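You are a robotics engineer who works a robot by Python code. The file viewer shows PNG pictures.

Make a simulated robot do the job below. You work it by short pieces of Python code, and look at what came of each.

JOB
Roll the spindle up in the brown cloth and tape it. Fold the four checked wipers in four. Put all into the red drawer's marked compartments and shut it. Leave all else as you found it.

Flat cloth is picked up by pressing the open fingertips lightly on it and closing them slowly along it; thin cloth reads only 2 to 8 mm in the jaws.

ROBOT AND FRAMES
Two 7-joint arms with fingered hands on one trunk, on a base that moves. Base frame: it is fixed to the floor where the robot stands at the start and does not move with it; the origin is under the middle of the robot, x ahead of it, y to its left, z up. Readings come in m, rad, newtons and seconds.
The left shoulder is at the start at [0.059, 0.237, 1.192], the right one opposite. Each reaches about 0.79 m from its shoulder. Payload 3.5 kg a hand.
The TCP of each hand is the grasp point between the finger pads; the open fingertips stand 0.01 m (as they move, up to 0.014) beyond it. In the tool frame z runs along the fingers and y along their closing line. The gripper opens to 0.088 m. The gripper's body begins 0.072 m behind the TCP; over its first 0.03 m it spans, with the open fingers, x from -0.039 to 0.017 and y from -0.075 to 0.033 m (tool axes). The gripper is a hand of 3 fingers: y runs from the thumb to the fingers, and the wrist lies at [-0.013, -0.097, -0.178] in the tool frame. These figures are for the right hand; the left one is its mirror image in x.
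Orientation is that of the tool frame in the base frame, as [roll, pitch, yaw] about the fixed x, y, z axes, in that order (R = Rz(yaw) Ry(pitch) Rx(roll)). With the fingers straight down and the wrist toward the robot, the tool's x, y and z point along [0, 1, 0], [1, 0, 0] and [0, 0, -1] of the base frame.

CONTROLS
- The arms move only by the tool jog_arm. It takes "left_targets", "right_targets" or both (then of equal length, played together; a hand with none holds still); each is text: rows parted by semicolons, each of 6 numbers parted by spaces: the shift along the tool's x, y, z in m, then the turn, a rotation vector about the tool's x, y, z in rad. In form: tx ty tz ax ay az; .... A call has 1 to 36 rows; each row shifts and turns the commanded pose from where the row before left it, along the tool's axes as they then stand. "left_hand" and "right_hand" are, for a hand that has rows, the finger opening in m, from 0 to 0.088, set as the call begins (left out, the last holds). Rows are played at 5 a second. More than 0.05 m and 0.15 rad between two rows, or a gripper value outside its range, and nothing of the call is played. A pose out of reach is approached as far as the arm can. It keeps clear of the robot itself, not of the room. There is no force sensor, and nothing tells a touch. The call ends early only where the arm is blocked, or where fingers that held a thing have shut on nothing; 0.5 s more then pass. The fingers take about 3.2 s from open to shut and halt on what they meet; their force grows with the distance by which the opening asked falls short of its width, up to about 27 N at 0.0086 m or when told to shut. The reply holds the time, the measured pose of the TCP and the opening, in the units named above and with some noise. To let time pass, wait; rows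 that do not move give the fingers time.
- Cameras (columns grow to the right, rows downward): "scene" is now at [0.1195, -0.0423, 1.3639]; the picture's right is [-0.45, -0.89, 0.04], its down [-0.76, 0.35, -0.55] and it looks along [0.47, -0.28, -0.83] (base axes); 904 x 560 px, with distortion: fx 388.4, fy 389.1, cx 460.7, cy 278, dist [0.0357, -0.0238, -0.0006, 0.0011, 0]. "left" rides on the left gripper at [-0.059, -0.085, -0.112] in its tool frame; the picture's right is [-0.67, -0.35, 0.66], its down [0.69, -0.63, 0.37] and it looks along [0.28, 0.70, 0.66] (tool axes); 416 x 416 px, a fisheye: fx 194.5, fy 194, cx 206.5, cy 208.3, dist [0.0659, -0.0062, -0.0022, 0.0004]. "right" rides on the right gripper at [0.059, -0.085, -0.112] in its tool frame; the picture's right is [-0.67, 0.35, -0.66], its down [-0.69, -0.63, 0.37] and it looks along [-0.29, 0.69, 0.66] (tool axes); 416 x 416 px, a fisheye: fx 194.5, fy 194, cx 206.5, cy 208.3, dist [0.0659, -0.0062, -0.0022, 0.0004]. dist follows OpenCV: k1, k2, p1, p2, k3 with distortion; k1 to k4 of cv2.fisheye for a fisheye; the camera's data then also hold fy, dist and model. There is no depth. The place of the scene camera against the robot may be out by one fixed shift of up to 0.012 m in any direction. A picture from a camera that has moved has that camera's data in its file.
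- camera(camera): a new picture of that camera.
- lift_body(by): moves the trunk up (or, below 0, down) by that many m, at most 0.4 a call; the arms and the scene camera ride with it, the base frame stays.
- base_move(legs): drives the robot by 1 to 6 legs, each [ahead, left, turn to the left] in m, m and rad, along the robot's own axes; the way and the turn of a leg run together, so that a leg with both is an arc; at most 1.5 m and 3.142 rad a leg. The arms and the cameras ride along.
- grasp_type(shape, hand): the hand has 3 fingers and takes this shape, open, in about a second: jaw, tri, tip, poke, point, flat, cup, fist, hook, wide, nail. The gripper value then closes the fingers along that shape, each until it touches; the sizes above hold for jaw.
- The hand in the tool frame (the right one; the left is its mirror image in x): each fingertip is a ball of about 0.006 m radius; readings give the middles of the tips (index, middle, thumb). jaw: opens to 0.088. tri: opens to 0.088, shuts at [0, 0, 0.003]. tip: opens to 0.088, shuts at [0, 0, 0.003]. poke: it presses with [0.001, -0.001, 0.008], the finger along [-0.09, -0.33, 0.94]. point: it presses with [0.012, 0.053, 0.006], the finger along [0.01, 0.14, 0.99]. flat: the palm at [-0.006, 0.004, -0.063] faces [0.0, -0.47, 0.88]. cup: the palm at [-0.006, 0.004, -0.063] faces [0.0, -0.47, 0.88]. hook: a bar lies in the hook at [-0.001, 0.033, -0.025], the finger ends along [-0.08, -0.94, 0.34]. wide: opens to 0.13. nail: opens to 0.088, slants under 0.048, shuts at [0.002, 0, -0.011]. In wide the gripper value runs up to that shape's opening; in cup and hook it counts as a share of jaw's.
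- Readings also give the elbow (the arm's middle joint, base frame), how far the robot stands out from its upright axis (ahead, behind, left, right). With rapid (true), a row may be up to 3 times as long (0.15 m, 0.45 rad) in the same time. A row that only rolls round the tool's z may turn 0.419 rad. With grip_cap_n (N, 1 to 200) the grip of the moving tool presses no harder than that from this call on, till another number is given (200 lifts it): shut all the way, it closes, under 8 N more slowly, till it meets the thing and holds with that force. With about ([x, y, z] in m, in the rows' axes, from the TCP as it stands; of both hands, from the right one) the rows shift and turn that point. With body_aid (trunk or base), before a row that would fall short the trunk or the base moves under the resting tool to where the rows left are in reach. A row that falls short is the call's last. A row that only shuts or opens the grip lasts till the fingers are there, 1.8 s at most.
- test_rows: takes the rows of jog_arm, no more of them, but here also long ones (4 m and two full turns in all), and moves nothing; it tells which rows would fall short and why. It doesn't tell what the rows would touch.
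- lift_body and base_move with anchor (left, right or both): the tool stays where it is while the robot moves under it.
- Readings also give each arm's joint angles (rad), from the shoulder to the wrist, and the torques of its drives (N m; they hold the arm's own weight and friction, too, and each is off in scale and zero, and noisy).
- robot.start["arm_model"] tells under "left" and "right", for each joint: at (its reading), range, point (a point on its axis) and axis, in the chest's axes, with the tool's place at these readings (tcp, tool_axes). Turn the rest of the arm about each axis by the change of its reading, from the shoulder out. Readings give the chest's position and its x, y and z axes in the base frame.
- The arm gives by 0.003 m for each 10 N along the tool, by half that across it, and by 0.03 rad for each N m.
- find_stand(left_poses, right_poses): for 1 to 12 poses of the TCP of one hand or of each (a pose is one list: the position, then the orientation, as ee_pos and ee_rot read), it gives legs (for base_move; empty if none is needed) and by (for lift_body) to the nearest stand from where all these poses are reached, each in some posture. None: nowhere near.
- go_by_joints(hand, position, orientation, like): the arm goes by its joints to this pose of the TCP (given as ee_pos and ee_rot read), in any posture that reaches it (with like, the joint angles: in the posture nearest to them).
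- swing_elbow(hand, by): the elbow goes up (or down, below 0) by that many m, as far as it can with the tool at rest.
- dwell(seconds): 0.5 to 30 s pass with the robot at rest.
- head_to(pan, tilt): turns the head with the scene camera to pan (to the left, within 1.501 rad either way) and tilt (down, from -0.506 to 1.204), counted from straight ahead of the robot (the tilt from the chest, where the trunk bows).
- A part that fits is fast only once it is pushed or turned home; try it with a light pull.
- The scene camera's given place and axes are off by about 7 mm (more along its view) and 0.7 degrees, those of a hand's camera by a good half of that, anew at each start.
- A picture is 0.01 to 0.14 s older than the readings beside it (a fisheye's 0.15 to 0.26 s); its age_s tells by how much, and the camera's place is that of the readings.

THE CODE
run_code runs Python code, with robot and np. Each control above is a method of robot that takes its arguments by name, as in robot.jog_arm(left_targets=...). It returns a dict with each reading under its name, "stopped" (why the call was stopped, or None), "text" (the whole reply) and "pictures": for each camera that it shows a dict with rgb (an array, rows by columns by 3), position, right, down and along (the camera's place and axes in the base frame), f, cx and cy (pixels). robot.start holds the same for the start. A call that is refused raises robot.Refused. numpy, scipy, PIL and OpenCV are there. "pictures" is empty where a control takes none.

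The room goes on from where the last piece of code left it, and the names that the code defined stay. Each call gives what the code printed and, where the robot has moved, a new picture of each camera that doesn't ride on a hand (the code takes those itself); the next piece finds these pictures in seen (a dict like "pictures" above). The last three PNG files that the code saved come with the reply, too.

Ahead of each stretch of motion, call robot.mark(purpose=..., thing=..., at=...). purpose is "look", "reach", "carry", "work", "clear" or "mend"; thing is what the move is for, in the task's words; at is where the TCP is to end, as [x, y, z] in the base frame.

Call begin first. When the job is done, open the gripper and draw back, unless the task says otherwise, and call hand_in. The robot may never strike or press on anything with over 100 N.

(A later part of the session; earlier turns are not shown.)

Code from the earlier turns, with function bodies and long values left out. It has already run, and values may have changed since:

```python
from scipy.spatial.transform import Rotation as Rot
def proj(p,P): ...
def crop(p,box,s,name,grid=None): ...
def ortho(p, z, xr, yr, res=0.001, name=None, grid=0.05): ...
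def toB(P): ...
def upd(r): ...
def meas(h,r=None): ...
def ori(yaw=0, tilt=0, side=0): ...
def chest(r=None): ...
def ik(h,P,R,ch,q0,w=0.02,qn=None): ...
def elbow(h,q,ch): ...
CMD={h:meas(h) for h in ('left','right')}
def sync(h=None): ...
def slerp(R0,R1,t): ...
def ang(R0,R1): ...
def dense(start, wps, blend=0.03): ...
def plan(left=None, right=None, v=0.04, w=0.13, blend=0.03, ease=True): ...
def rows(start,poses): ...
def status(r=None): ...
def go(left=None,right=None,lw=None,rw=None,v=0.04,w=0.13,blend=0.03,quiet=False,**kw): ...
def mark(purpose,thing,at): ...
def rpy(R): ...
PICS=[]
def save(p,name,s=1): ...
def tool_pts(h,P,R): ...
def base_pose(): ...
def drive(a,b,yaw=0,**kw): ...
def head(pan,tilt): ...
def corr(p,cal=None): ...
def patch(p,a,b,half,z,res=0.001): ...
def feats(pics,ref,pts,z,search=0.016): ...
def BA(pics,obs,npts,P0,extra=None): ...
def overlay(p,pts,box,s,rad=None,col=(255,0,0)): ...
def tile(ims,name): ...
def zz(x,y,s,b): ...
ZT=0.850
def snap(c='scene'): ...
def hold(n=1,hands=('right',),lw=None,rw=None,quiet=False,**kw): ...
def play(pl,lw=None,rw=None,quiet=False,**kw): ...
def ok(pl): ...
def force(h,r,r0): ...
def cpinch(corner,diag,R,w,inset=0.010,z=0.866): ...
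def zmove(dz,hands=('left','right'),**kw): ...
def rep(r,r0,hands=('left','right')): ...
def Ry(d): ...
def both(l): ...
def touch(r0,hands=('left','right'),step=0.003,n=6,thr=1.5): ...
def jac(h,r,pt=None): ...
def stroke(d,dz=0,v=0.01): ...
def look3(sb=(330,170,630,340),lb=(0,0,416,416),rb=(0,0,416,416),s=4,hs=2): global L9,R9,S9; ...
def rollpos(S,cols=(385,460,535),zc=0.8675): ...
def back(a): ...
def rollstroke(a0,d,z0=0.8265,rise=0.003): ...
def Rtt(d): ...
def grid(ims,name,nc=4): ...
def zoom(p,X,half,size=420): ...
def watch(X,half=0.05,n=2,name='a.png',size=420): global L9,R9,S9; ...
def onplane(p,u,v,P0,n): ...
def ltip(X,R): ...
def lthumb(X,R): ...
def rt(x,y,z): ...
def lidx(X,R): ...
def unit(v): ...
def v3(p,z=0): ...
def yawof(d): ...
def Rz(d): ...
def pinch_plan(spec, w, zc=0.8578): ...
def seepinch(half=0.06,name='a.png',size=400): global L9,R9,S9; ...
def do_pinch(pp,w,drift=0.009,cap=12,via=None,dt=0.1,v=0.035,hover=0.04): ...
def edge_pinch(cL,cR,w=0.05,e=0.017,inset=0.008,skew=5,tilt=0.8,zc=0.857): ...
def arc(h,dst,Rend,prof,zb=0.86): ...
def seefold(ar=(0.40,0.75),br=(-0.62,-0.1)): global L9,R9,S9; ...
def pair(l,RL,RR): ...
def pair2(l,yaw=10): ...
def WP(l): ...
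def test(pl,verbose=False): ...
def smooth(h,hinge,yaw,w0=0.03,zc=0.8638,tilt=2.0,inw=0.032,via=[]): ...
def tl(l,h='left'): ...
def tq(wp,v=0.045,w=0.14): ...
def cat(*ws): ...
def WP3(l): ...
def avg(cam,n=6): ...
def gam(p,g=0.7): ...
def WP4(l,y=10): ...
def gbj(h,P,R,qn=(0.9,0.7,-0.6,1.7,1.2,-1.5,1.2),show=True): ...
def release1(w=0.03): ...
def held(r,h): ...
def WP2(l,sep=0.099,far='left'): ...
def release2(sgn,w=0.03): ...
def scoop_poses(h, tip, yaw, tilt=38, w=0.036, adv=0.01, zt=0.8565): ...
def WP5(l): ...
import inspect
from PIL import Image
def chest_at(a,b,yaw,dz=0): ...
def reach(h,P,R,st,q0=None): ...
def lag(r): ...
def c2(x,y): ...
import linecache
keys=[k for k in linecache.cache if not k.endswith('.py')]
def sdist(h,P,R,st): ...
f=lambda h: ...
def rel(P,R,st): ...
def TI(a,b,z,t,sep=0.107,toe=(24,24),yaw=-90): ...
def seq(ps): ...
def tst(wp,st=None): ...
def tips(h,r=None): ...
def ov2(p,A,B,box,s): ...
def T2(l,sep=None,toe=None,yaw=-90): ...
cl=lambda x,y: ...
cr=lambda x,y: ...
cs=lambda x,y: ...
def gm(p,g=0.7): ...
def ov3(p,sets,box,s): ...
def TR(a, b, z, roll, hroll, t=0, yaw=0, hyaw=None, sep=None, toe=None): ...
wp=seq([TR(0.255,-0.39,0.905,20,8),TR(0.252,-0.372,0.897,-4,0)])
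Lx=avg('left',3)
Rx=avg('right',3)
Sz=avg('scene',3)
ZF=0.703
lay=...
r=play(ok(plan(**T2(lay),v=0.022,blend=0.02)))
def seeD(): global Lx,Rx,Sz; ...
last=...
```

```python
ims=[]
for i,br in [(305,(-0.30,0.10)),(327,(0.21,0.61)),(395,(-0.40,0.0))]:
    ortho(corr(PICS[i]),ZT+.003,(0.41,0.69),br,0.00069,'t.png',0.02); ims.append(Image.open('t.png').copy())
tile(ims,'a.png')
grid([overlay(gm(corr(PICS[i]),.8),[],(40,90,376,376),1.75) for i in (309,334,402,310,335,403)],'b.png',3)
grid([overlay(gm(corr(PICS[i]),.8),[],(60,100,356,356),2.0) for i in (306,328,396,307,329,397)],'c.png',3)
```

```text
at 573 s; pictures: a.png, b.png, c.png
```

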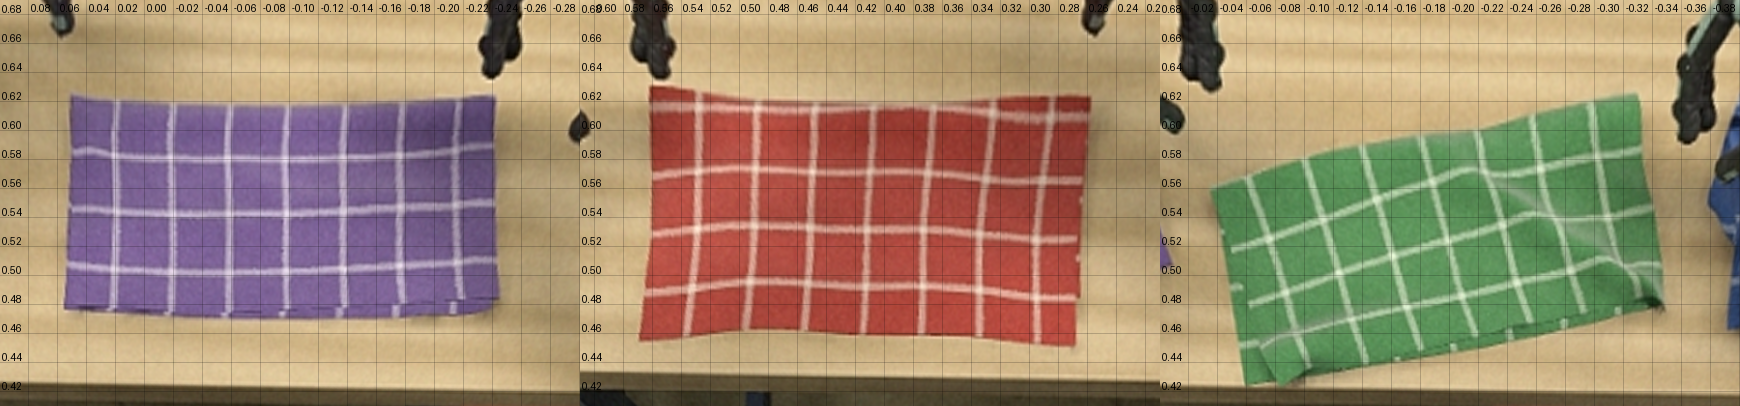

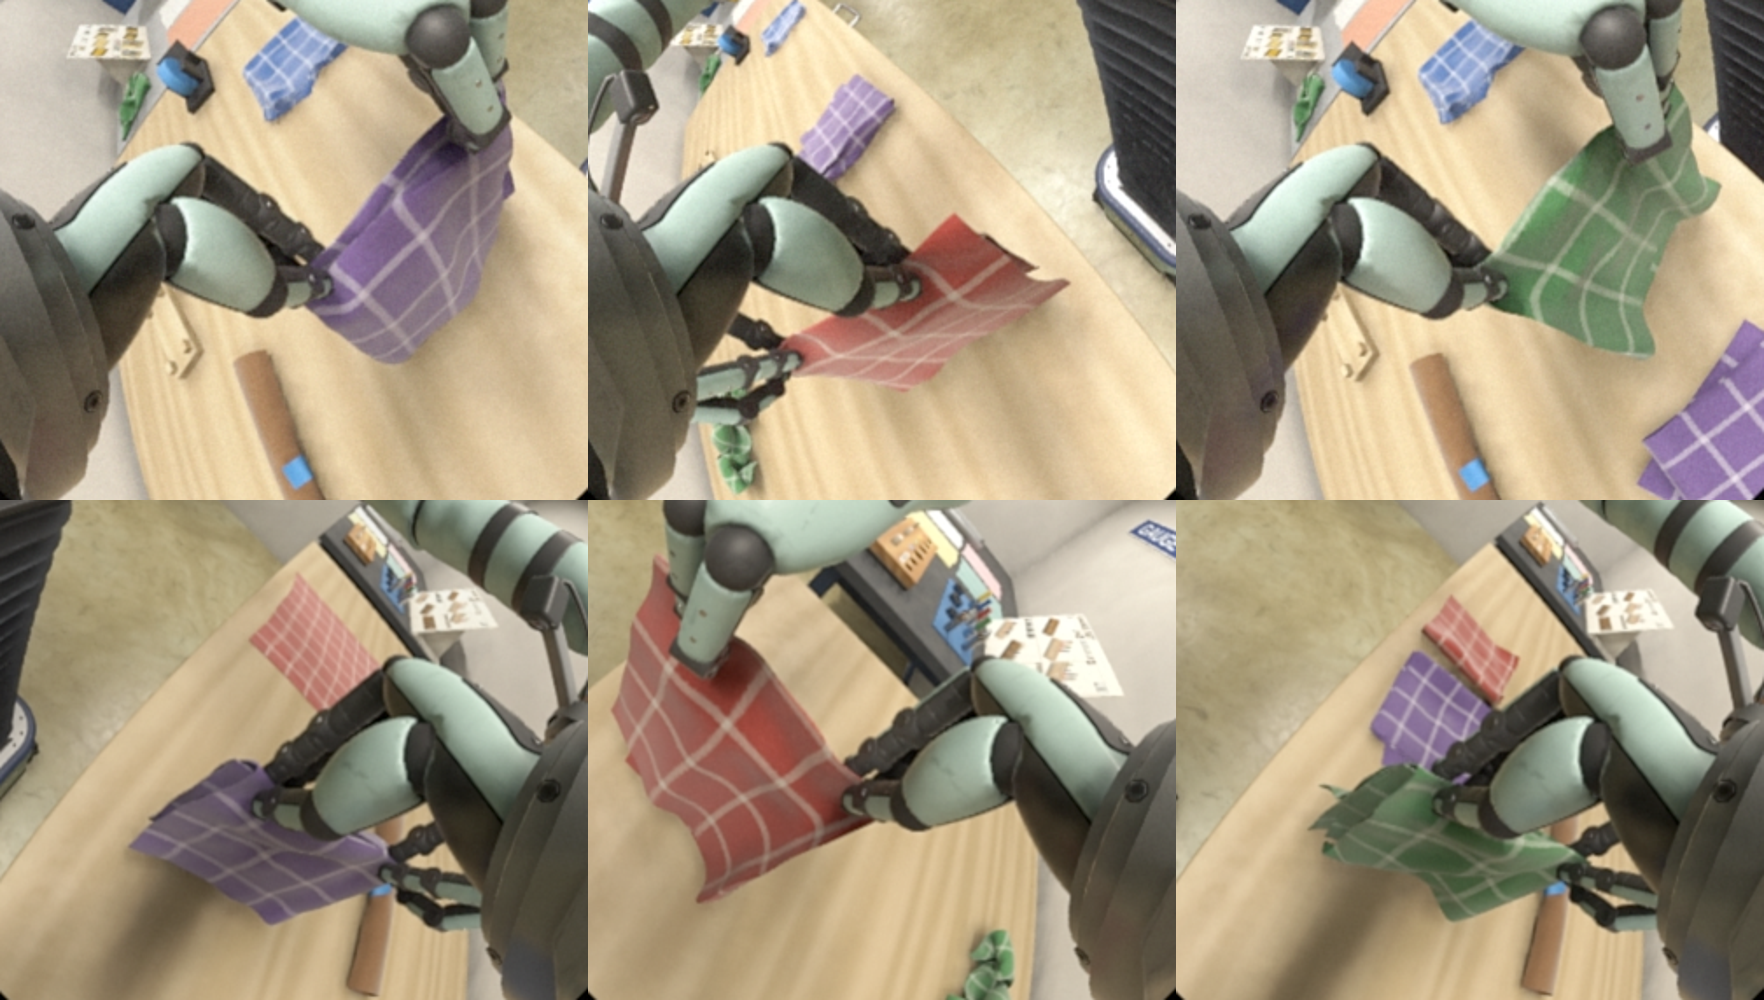

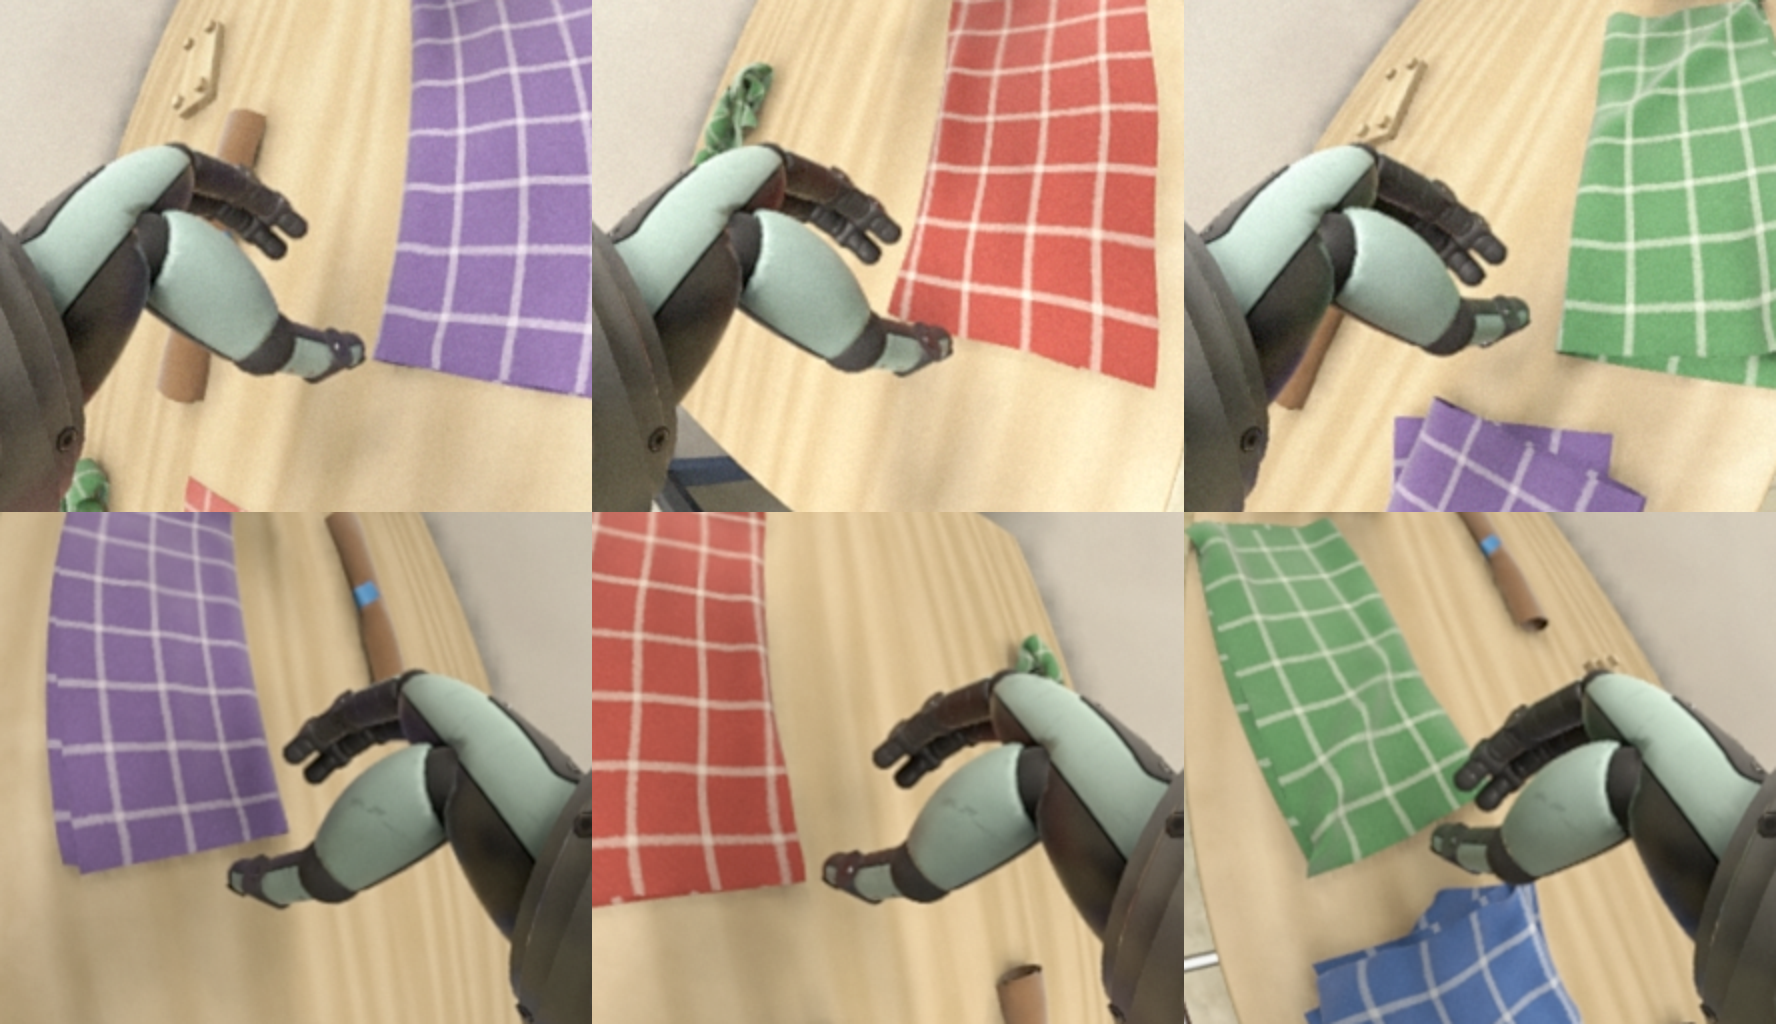

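```python
back=[(0.245,-0.555,0.76,2),(0.25,-0.48,0.90,0),(0.30,-0.45,1.035,0),(0.50,-0.40,1.055,2),(0.556,-0.385,1.03,3),(0.556,-0.395,0.985,4),(0.554,-0.445,0.962,6),(0.552,-0.492,0.933,8),(0.55,-0.535,0.895,9),(0.548,-0.562,0.867,9)]
print(tq(T2(back)))
mark('mend','blue checked wiper',[0.493,-0.562,0.867])
r=play(ok(plan(**T2(back),v=[0.025,0.04,0.04,0.04,0.03,0.025,0.022,0.022,0.022,0.022],blend=0.025))); print([round(held(r,h),4) for h in ('left','right')])
def seeT(ar=(0.40,0.74),br=(-0.64,-0.15)):
    global Lx,Rx,Sz
    Lx=avg('left',3); Rx=avg('right',3); Sz=avg('scene',3)
    tile([overlay(Lx,[],(86,66,416,416),2.6),overlay(Rx,[],(0,66,330,416),2.6)],'b.png')
    ortho(Sz,ZT+0.005,ar,br,0.0004,'c.png',0.02)
seeT()
```

```text
(21, 'OK')
every row is in reach
left [ 0.603 -0.562  0.868] dP [0.3 0.1 0.8] dR 0.005 w 0.0 elb [ 0.686 -0.186  1.142] q [1.244, 0.962, -1.435, 1.236, 1.89, -0.463, -0.255]
right [ 0.494 -0.561  0.868] dP [0.6 0.7 0.7] dR 0.002 w 0.0 elb [ 0.165 -0.378  1.1  ] q [1.414, 0.014, -1.337, 0.841, 0.871, -1.187, 1.517]
base [ 0.202 -0.021] -73.3 chest [ 0.205 -0.023  1.185] t 579.1 stopped None
[np.float64(0.0102), np.float64(0.0118)]
at 579 s; pictures: scene, b.png, c.png
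```

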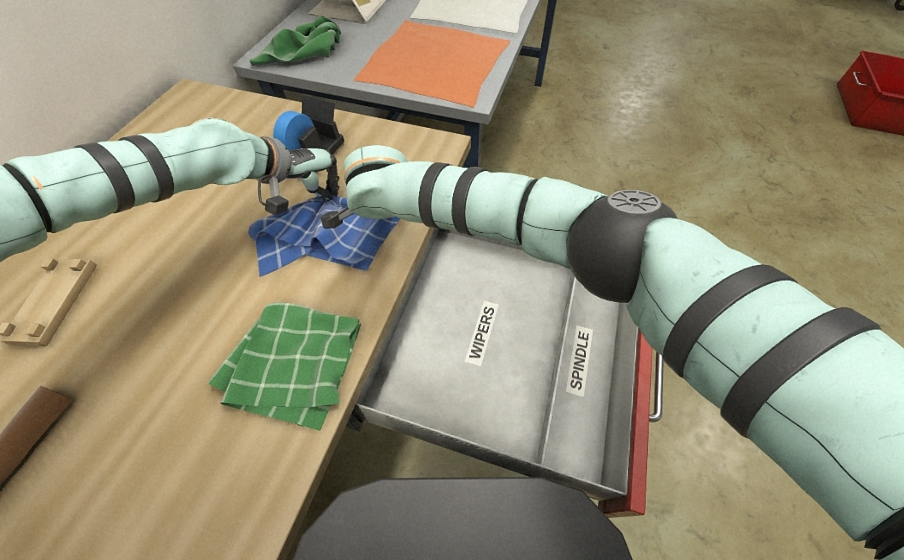

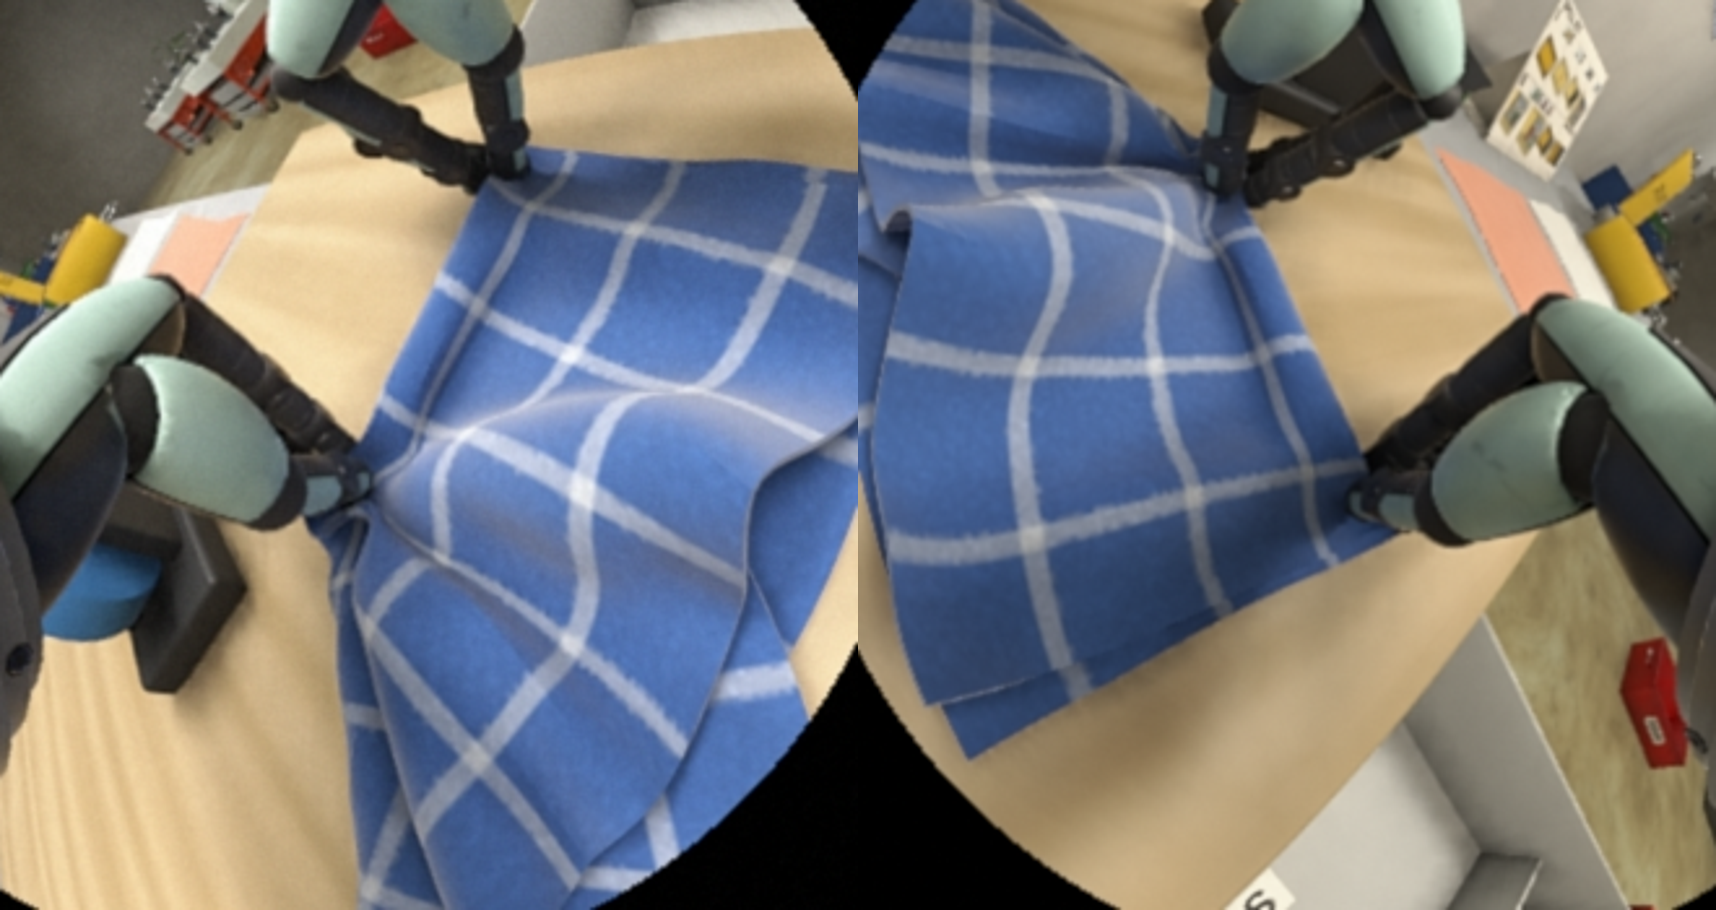

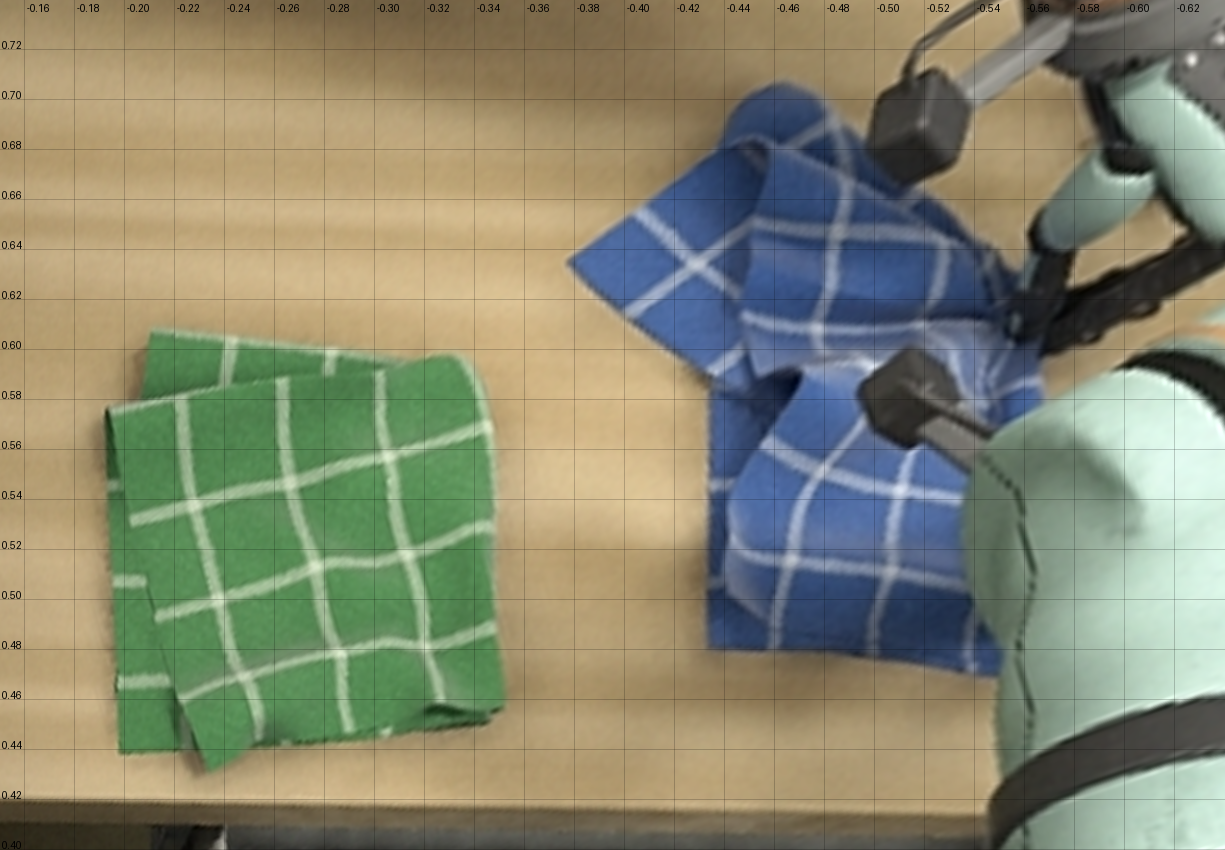

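```python
def TI(a,b,z,t,sep=0.107,toe=(24,24),yaw=-90,side=None):
    side=SIDE if side is None else side
    Rz=Rot.from_euler('z',yaw+90,degrees=True).as_matrix(); Rt=Rz@Rot.from_euler('x',-t,degrees=True).as_matrix()
    c=np.array([a,b,z]); e=Rz@np.array([sep/2,0,0])
    return {'left':(c+e,Rt@ori(-90-toe[0],0,-side)),'right':(c-e,Rt@ori(-90+toe[1],0,side))}
def letgo(d,w=0.036,n=6,fw=0.0016,up=0.0006):
    d=np.array([*d,0.]); 
    return play({h:[(CMD[h][0]+d*fw*i+[0,0,up*i],CMD[h][1]) for i in range(1,n+1)] for h in ('left','right')},lw=w,rw=w,quiet=True)
mark('clear','blue checked wiper',[0.493,-0.572,0.91])
letgo((0,-1),w=0.04)
SIDE=8; TOE=(16,17)
up={h:[(CMD[h][0]+[0,-0.002,0.04],CMD[h][1])] for h in ('left','right')}
mark('reach','green checked wiper',[0.49,-0.332,0.86])
wp=cat(up,seq([TI(0.535,-0.42,0.94,0,sep=0.105,toe=(20,22),side=5),TI(0.531,-0.332,0.897,-2,sep=0.084,toe=TOE)]))
print(tq(wp))
r=play(ok(plan(**wp,v=[0.018,0.04,0.03],blend=0.02)))
def seeH(sp,z=0.856):
    global Lx,Rx,Sz
    Lx=avg('left',3); Rx=avg('right',3); Sz=avg('scene',2)
    tp=[np.r_[t[:2],z] for h in ('left','right') for t in tips(h)]
    print('tips',np.round(tp,3)[:,:2].tolist())
    tile([ov2(Lx,sp,tp,(130,100,390,390),3.3),ov2(Rx,sp,tp,(26,100,286,390),3.3)],'b.png')
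seeH([np.array([a,-0.345,0.856]) for a in (0.455,0.48,0.505,0.53,0.555,0.58,0.595)])
ortho(Sz,ZT+0.005,(0.40,0.74),(-0.64,-0.15),0.0004,'c.png',0.02);
```

```text
(8, 'OK')
every row is in reach
left [ 0.574 -0.332  0.896] dP [ 0.6  0.3 -0.9] dR 0.003 w 0.04 elb [ 0.744 -0.038  1.232] q [1.285, 1.574, -1.672, 2.155, 1.326, -0.454, 0.639]
right [ 0.488 -0.331  0.897] dP [-0.8  0.7 -0.1] dR 0.003 w 0.0386 elb [ 0.16  -0.371  1.079] q [1.34, 0.002, -1.333, 1.569, 1.182, -1.96, 2.463]
base [ 0.202 -0.021] -73.3 chest [ 0.206 -0.022  1.185] t 584.5 stopped None
tips [[0.561, -0.355], [0.574, -0.359], [0.581, -0.306], [0.5, -0.353], [0.488, -0.359], [0.481, -0.305]]
at 585 s; pictures: scene, b.png, c.png
```

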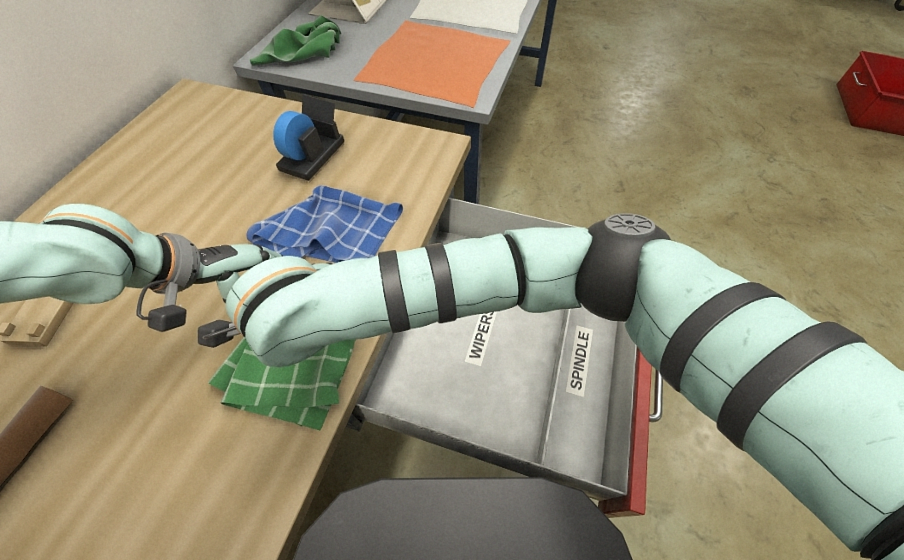

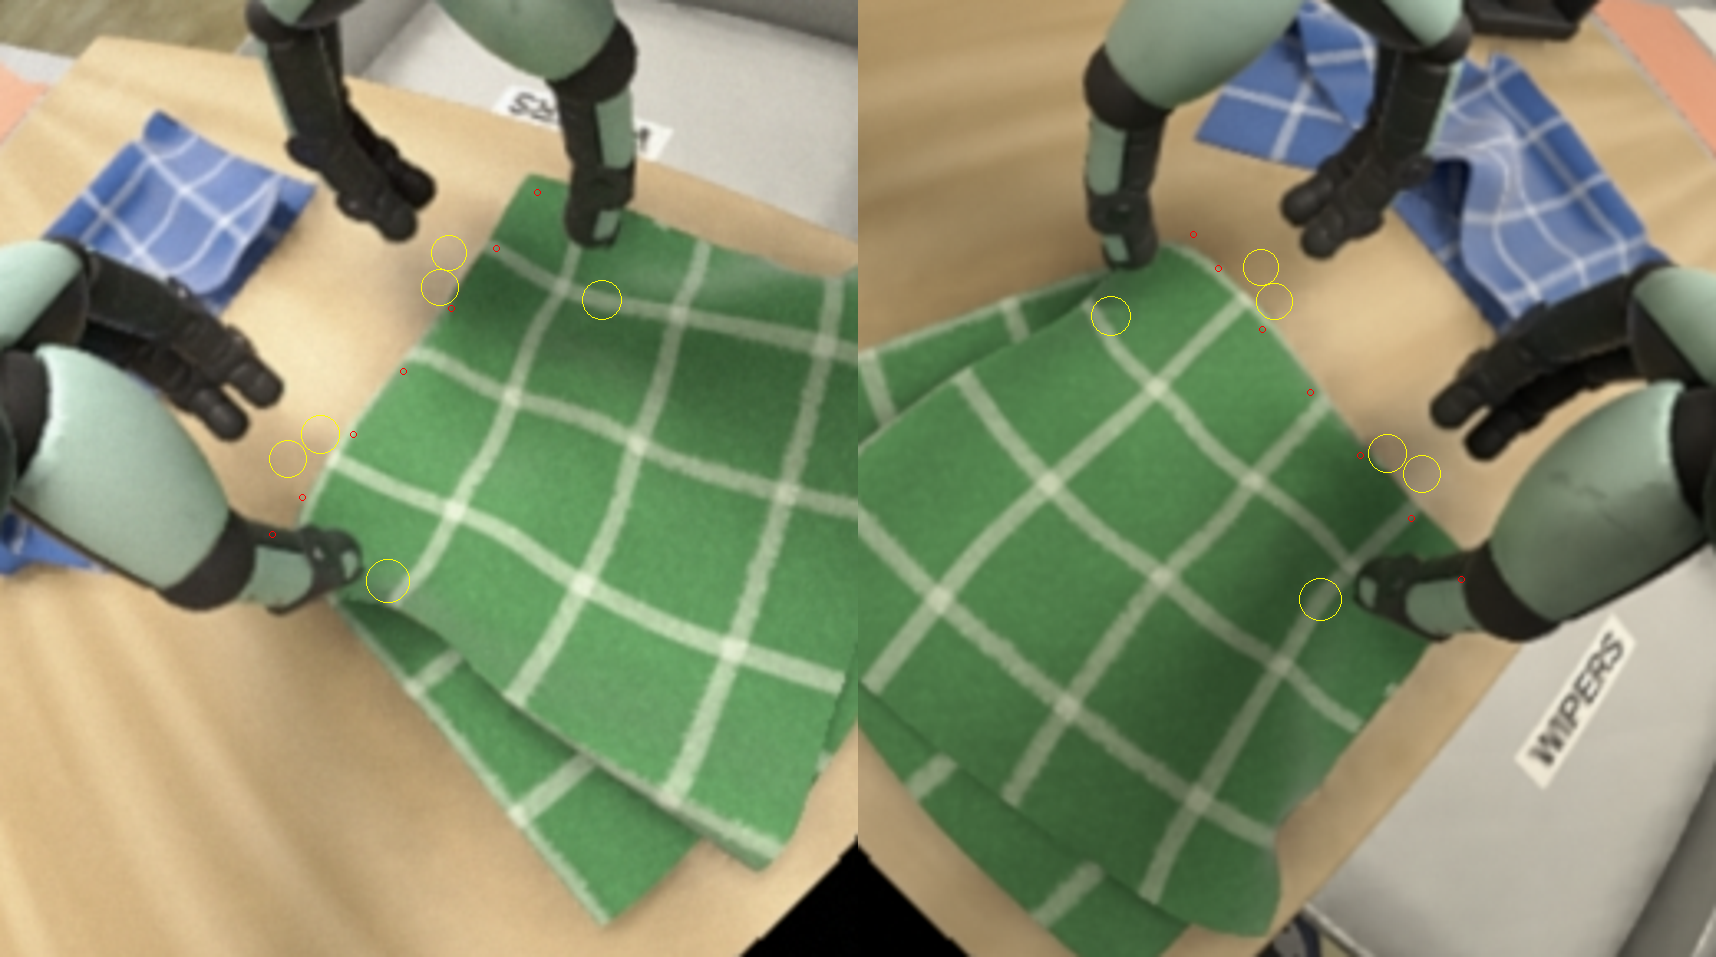

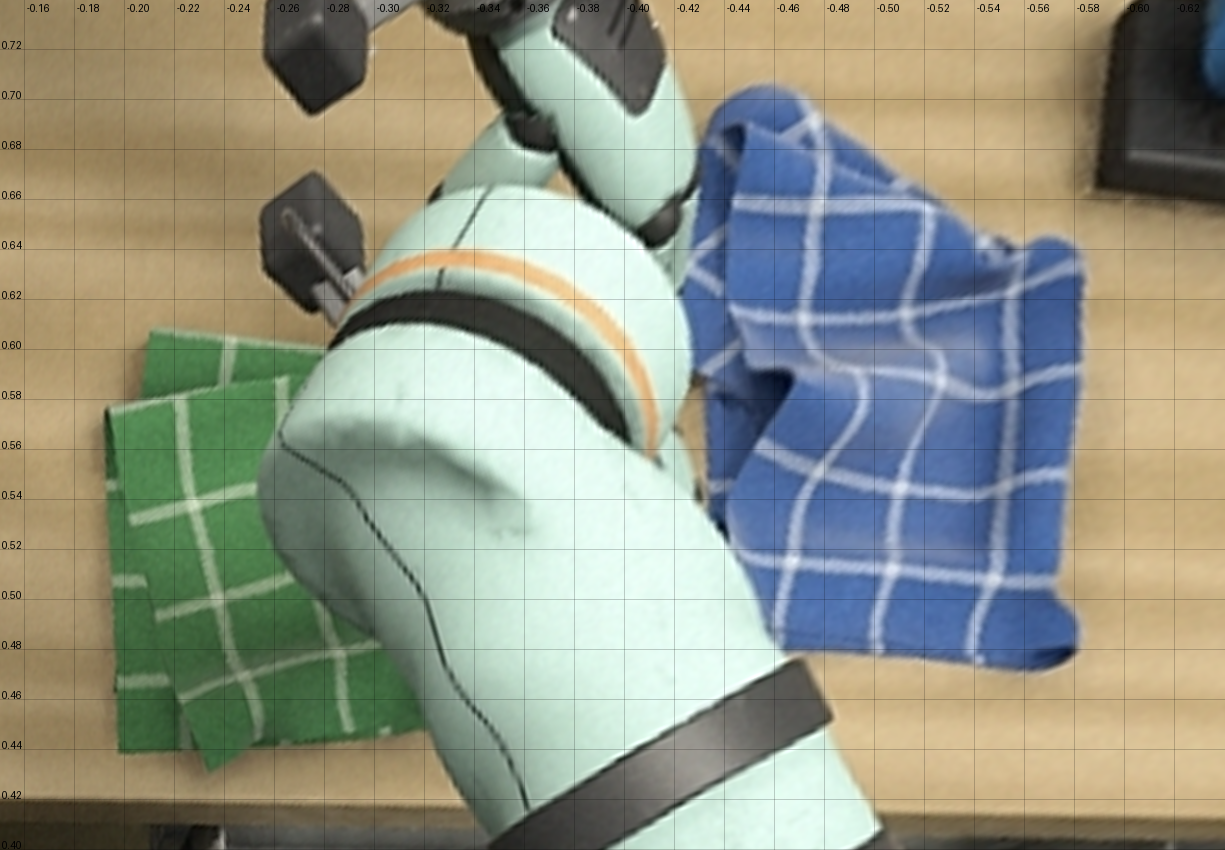

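```python
def pinch2(ps,w,cap=12,via=None,drift=0.0):
    H=list(ps)
    wp={h:(via[h] if via else [])+[(ps[h][0]+[0,0,0.010],ps[h][1])] for h in H}; n=len(wp[H[0]])
    kw={('lw' if h=='left' else 'rw'):w for h in H}
    r0=play(ok(plan(**wp,v=[0.035]*(n-1)+[0.014],blend=0.015)),quiet=True,grip_cap_n=cap,**kw)
    if max(abs(r0[h+'_width']-w) for h in H)>0.004: r0=hold(1,hands=H,quiet=True,**kw)
    for h in H: CMD[h]=(meas(h)[0],CMD[h][1])
    r=go(**{h:[ps[h]] for h in H},v=0.005,quiet=True); rep(r,r0,H)
    N=int(w/0.0055)+2
    def yh(R): d=R[:,1]*[1,1,0]; return d/np.linalg.norm(d)
    r=play({h:[(ps[h][0]+yh(ps[h][1])*drift*min(1,i/(N-2)),ps[h][1]@Rot.from_euler('x',0.08*i,degrees=True).as_matrix()) for i in range(N)] for h in H},quiet=True,**{k:0.0 for k in kw}); rep(r,r0,H)
    for h in H: print(h,r[h+'_fingertips'])
    return r
SIDE=10
ps=TI(0.5295,-0.3325,0.8604,-3,sep=0.079,toe=TOE); ps['right']=(ps['right'][0]+[0,-0.002,0],ps['right'][1])
r=pinch2(ps,0.04)
mark('carry','green checked wiper',[0.487,-0.33,0.895])
SEP=0.086
r=play(plan(**T2([(0.5295,-0.331,0.897,-2)]),v=0.012)); print([round(held(r,h),4) for h in ('left','right')])
seeH([])
```

```text
every row is in reach
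left cmd 0.8604 meas 0.8618 F [ 0.5 -1.5  4.5] dt [-1.91 -0.55 -1.98  0.11  0.09 -0.48 -0.04] [0.003 0.002 0.003]
right cmd 0.8604 meas 0.8623 F [-0.8 -1.9  6.1] dt [-1.82 -1.6  -1.56 -0.6   0.89  0.47 -0.03] [0.004 0.003 0.004]
left cmd 0.8604 meas 0.8613 F [-1.  -1.1  2.8] dt [-1.15  0.29 -1.39 -0.35 -0.09 -0.48 -0.13] [0.002 0.003 0.001]
right cmd 0.8604 meas 0.8618 F [ 2.5 -0.9  3.5] dt [-1.76 -0.61 -1.62 -0.45  0.66 -0.1  -0.14] [0.003 0.003 0.003]
left [[-0.0045, 0.0006, 0.0024], [0.0104, 0.0003, 0.0029], [-0.0028, -0.0108, 0.0014]]
right [[0.0027, 0.0002, 0.0028], [-0.009, 0.0018, 0.0028], [-0.0006, -0.0122, 0.0026]]
left [ 0.571 -0.331  0.897] dP [-1.1  0.2  0.2] dR 0.005 w 0.0 elb [ 0.744 -0.037  1.232] q [1.29, 1.578, -1.677, 2.143, 1.431, -0.424, 0.543]
right [ 0.487 -0.331  0.897] dP [ 0.7  0.4 -0.4] dR 0.002 w 0.0 elb [ 0.154 -0.374  1.075] q [1.325, 0.023, -1.332, 1.6, 1.15, -1.93, 2.471]
base [ 0.202 -0.021] -73.3 chest [ 0.205 -0.022  1.185] t 593.3 stopped None
[np.float64(0.0118), np.float64(0.012)]
tips [[0.567, -0.33], [0.581, -0.334], [0.572, -0.319], [0.493, -0.33], [0.48, -0.334], [0.487, -0.319]]
at 595 s; pictures: scene, b.png
```

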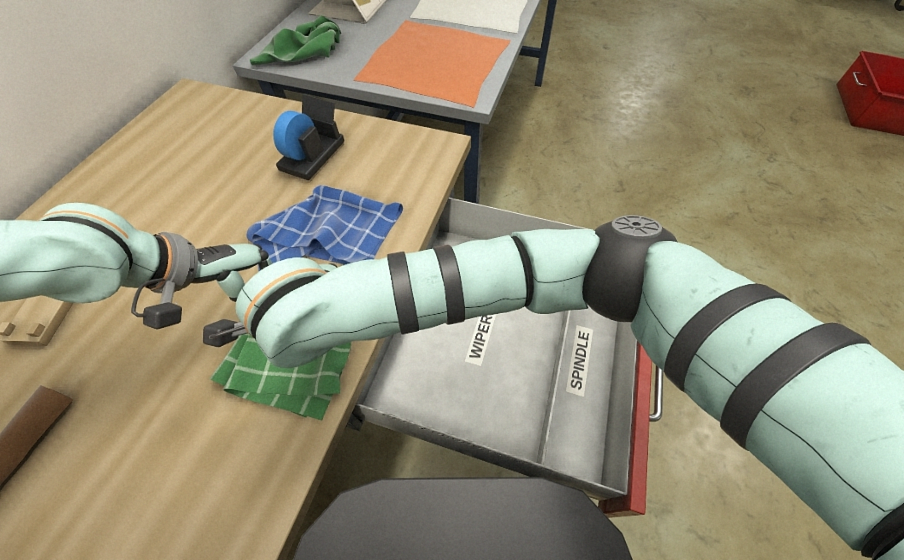

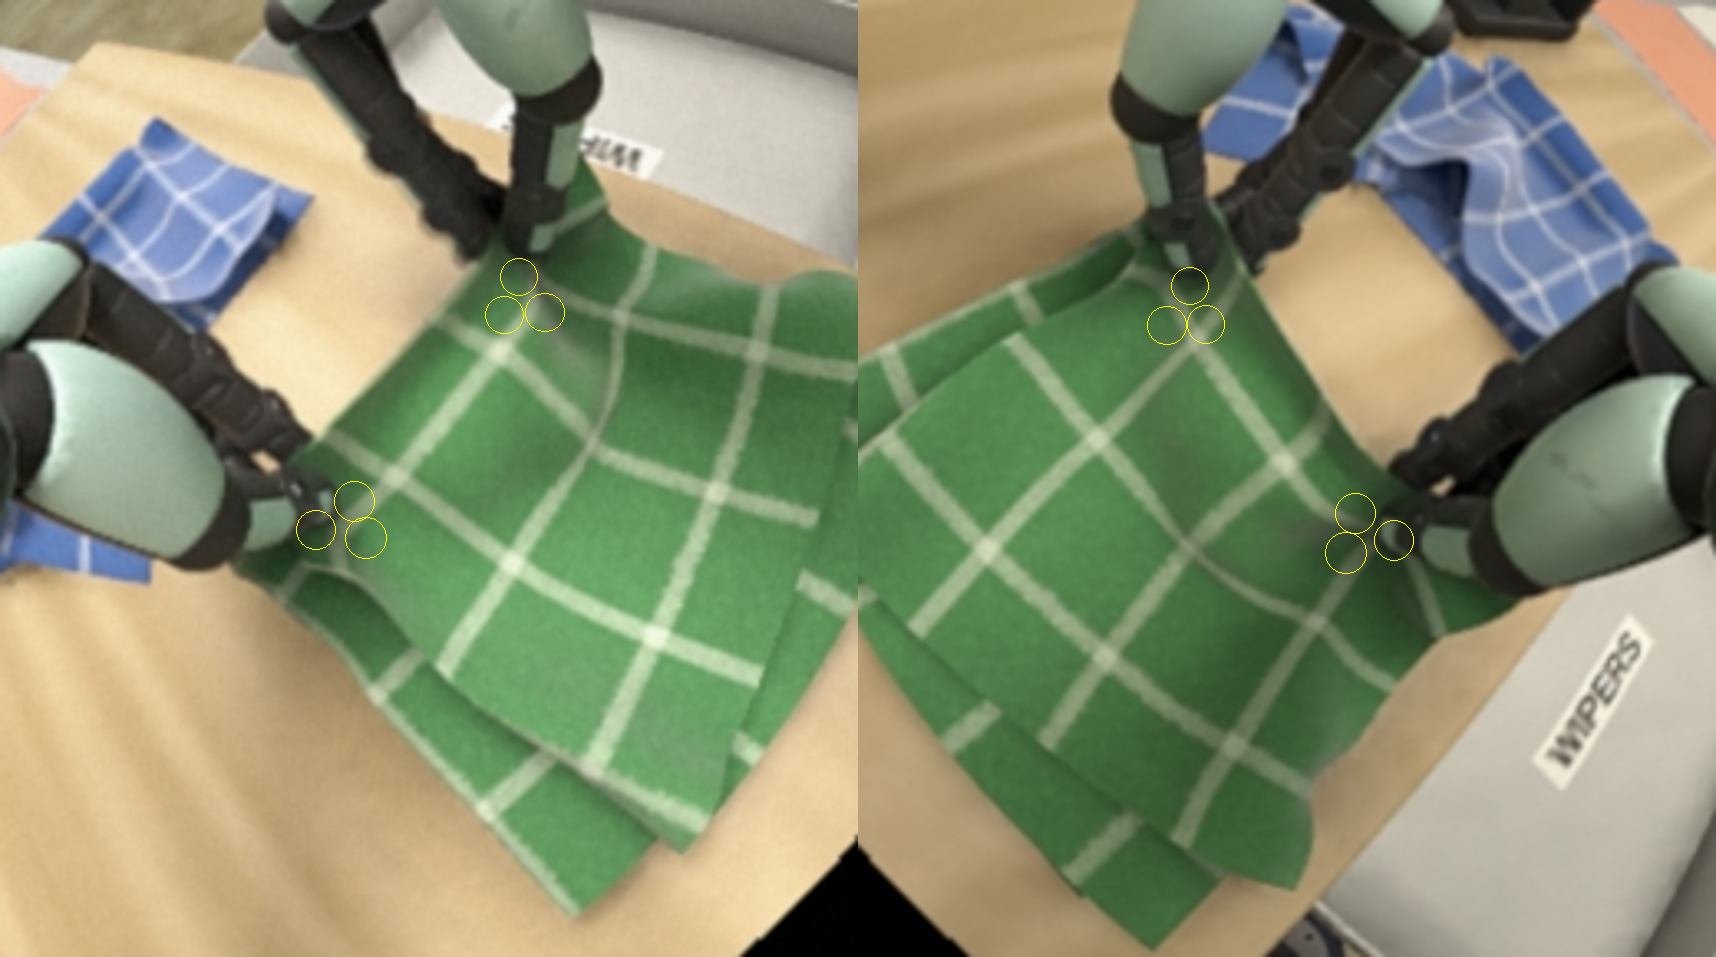

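```python
SEP=0.090
carry=[(0.53,-0.315,0.95,-2),(0.52,-0.325,1.003,-1),(0.39,-0.385,1.003,0),(0.275,-0.41,0.93,0),(0.255,-0.365,0.856,0)]
lay=[(0.253,-0.365,0.832,0),(0.252,-0.385,0.822,0),(0.251,-0.445,0.810,0),(0.25,-0.495,0.792,1),(0.25,-0.54,0.766,2),(0.25,-0.574,0.74,3),(0.25,-0.595,0.720,3)]
print(tq(T2(carry+lay)))
mark('carry','green checked wiper',[0.205,-0.595,0.72])
r=play(ok(plan(**T2(carry),v=[0.025,0.03,0.04,0.04,0.03],blend=0.03))); print([round(held(r,h),4) for h in ('left','right')])
def seeG():
    global Lx,Rx,Sz
    Lx=avg('left',3); Rx=avg('right',3); Sz=avg('scene',3)
    tile([overlay(gm(Lx),[],(66,66,416,416),2.5),overlay(gm(Rx),[],(0,66,350,416),2.5)],'b.png')
    u,v=proj(Sz,(meas('left')[0]+meas('right')[0])/2-[0,0,0.06])[0].astype(int); crop(Sz,(u-100,v-100,u+100,v+100),5,'a.png',20)
seeG()
```

```text
(18, 'OK')
every row is in reach
left [ 0.297 -0.365  0.856] dP [-3.4 -0.4  0.3] dR 0.006 w 0.0 elb [ 0.635 -0.232  1.117] q [1.283, 0.721, -1.611, 2.161, 0.775, -1.176, 1.864]
right [ 0.21  -0.365  0.856] dP [ 0.2 -0.4 -0.4] dR 0.007 w 0.0 elb [-0.136 -0.36   1.021] q [0.737, 0.845, -1.243, 2.429, 0.785, -1.871, 2.258]
base [ 0.202 -0.021] -73.3 chest [ 0.203 -0.023  1.185] t 601.8 stopped None
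[np.float64(0.0114), np.float64(0.0126)]
at 604 s; pictures: scene, b.png, a.png
```

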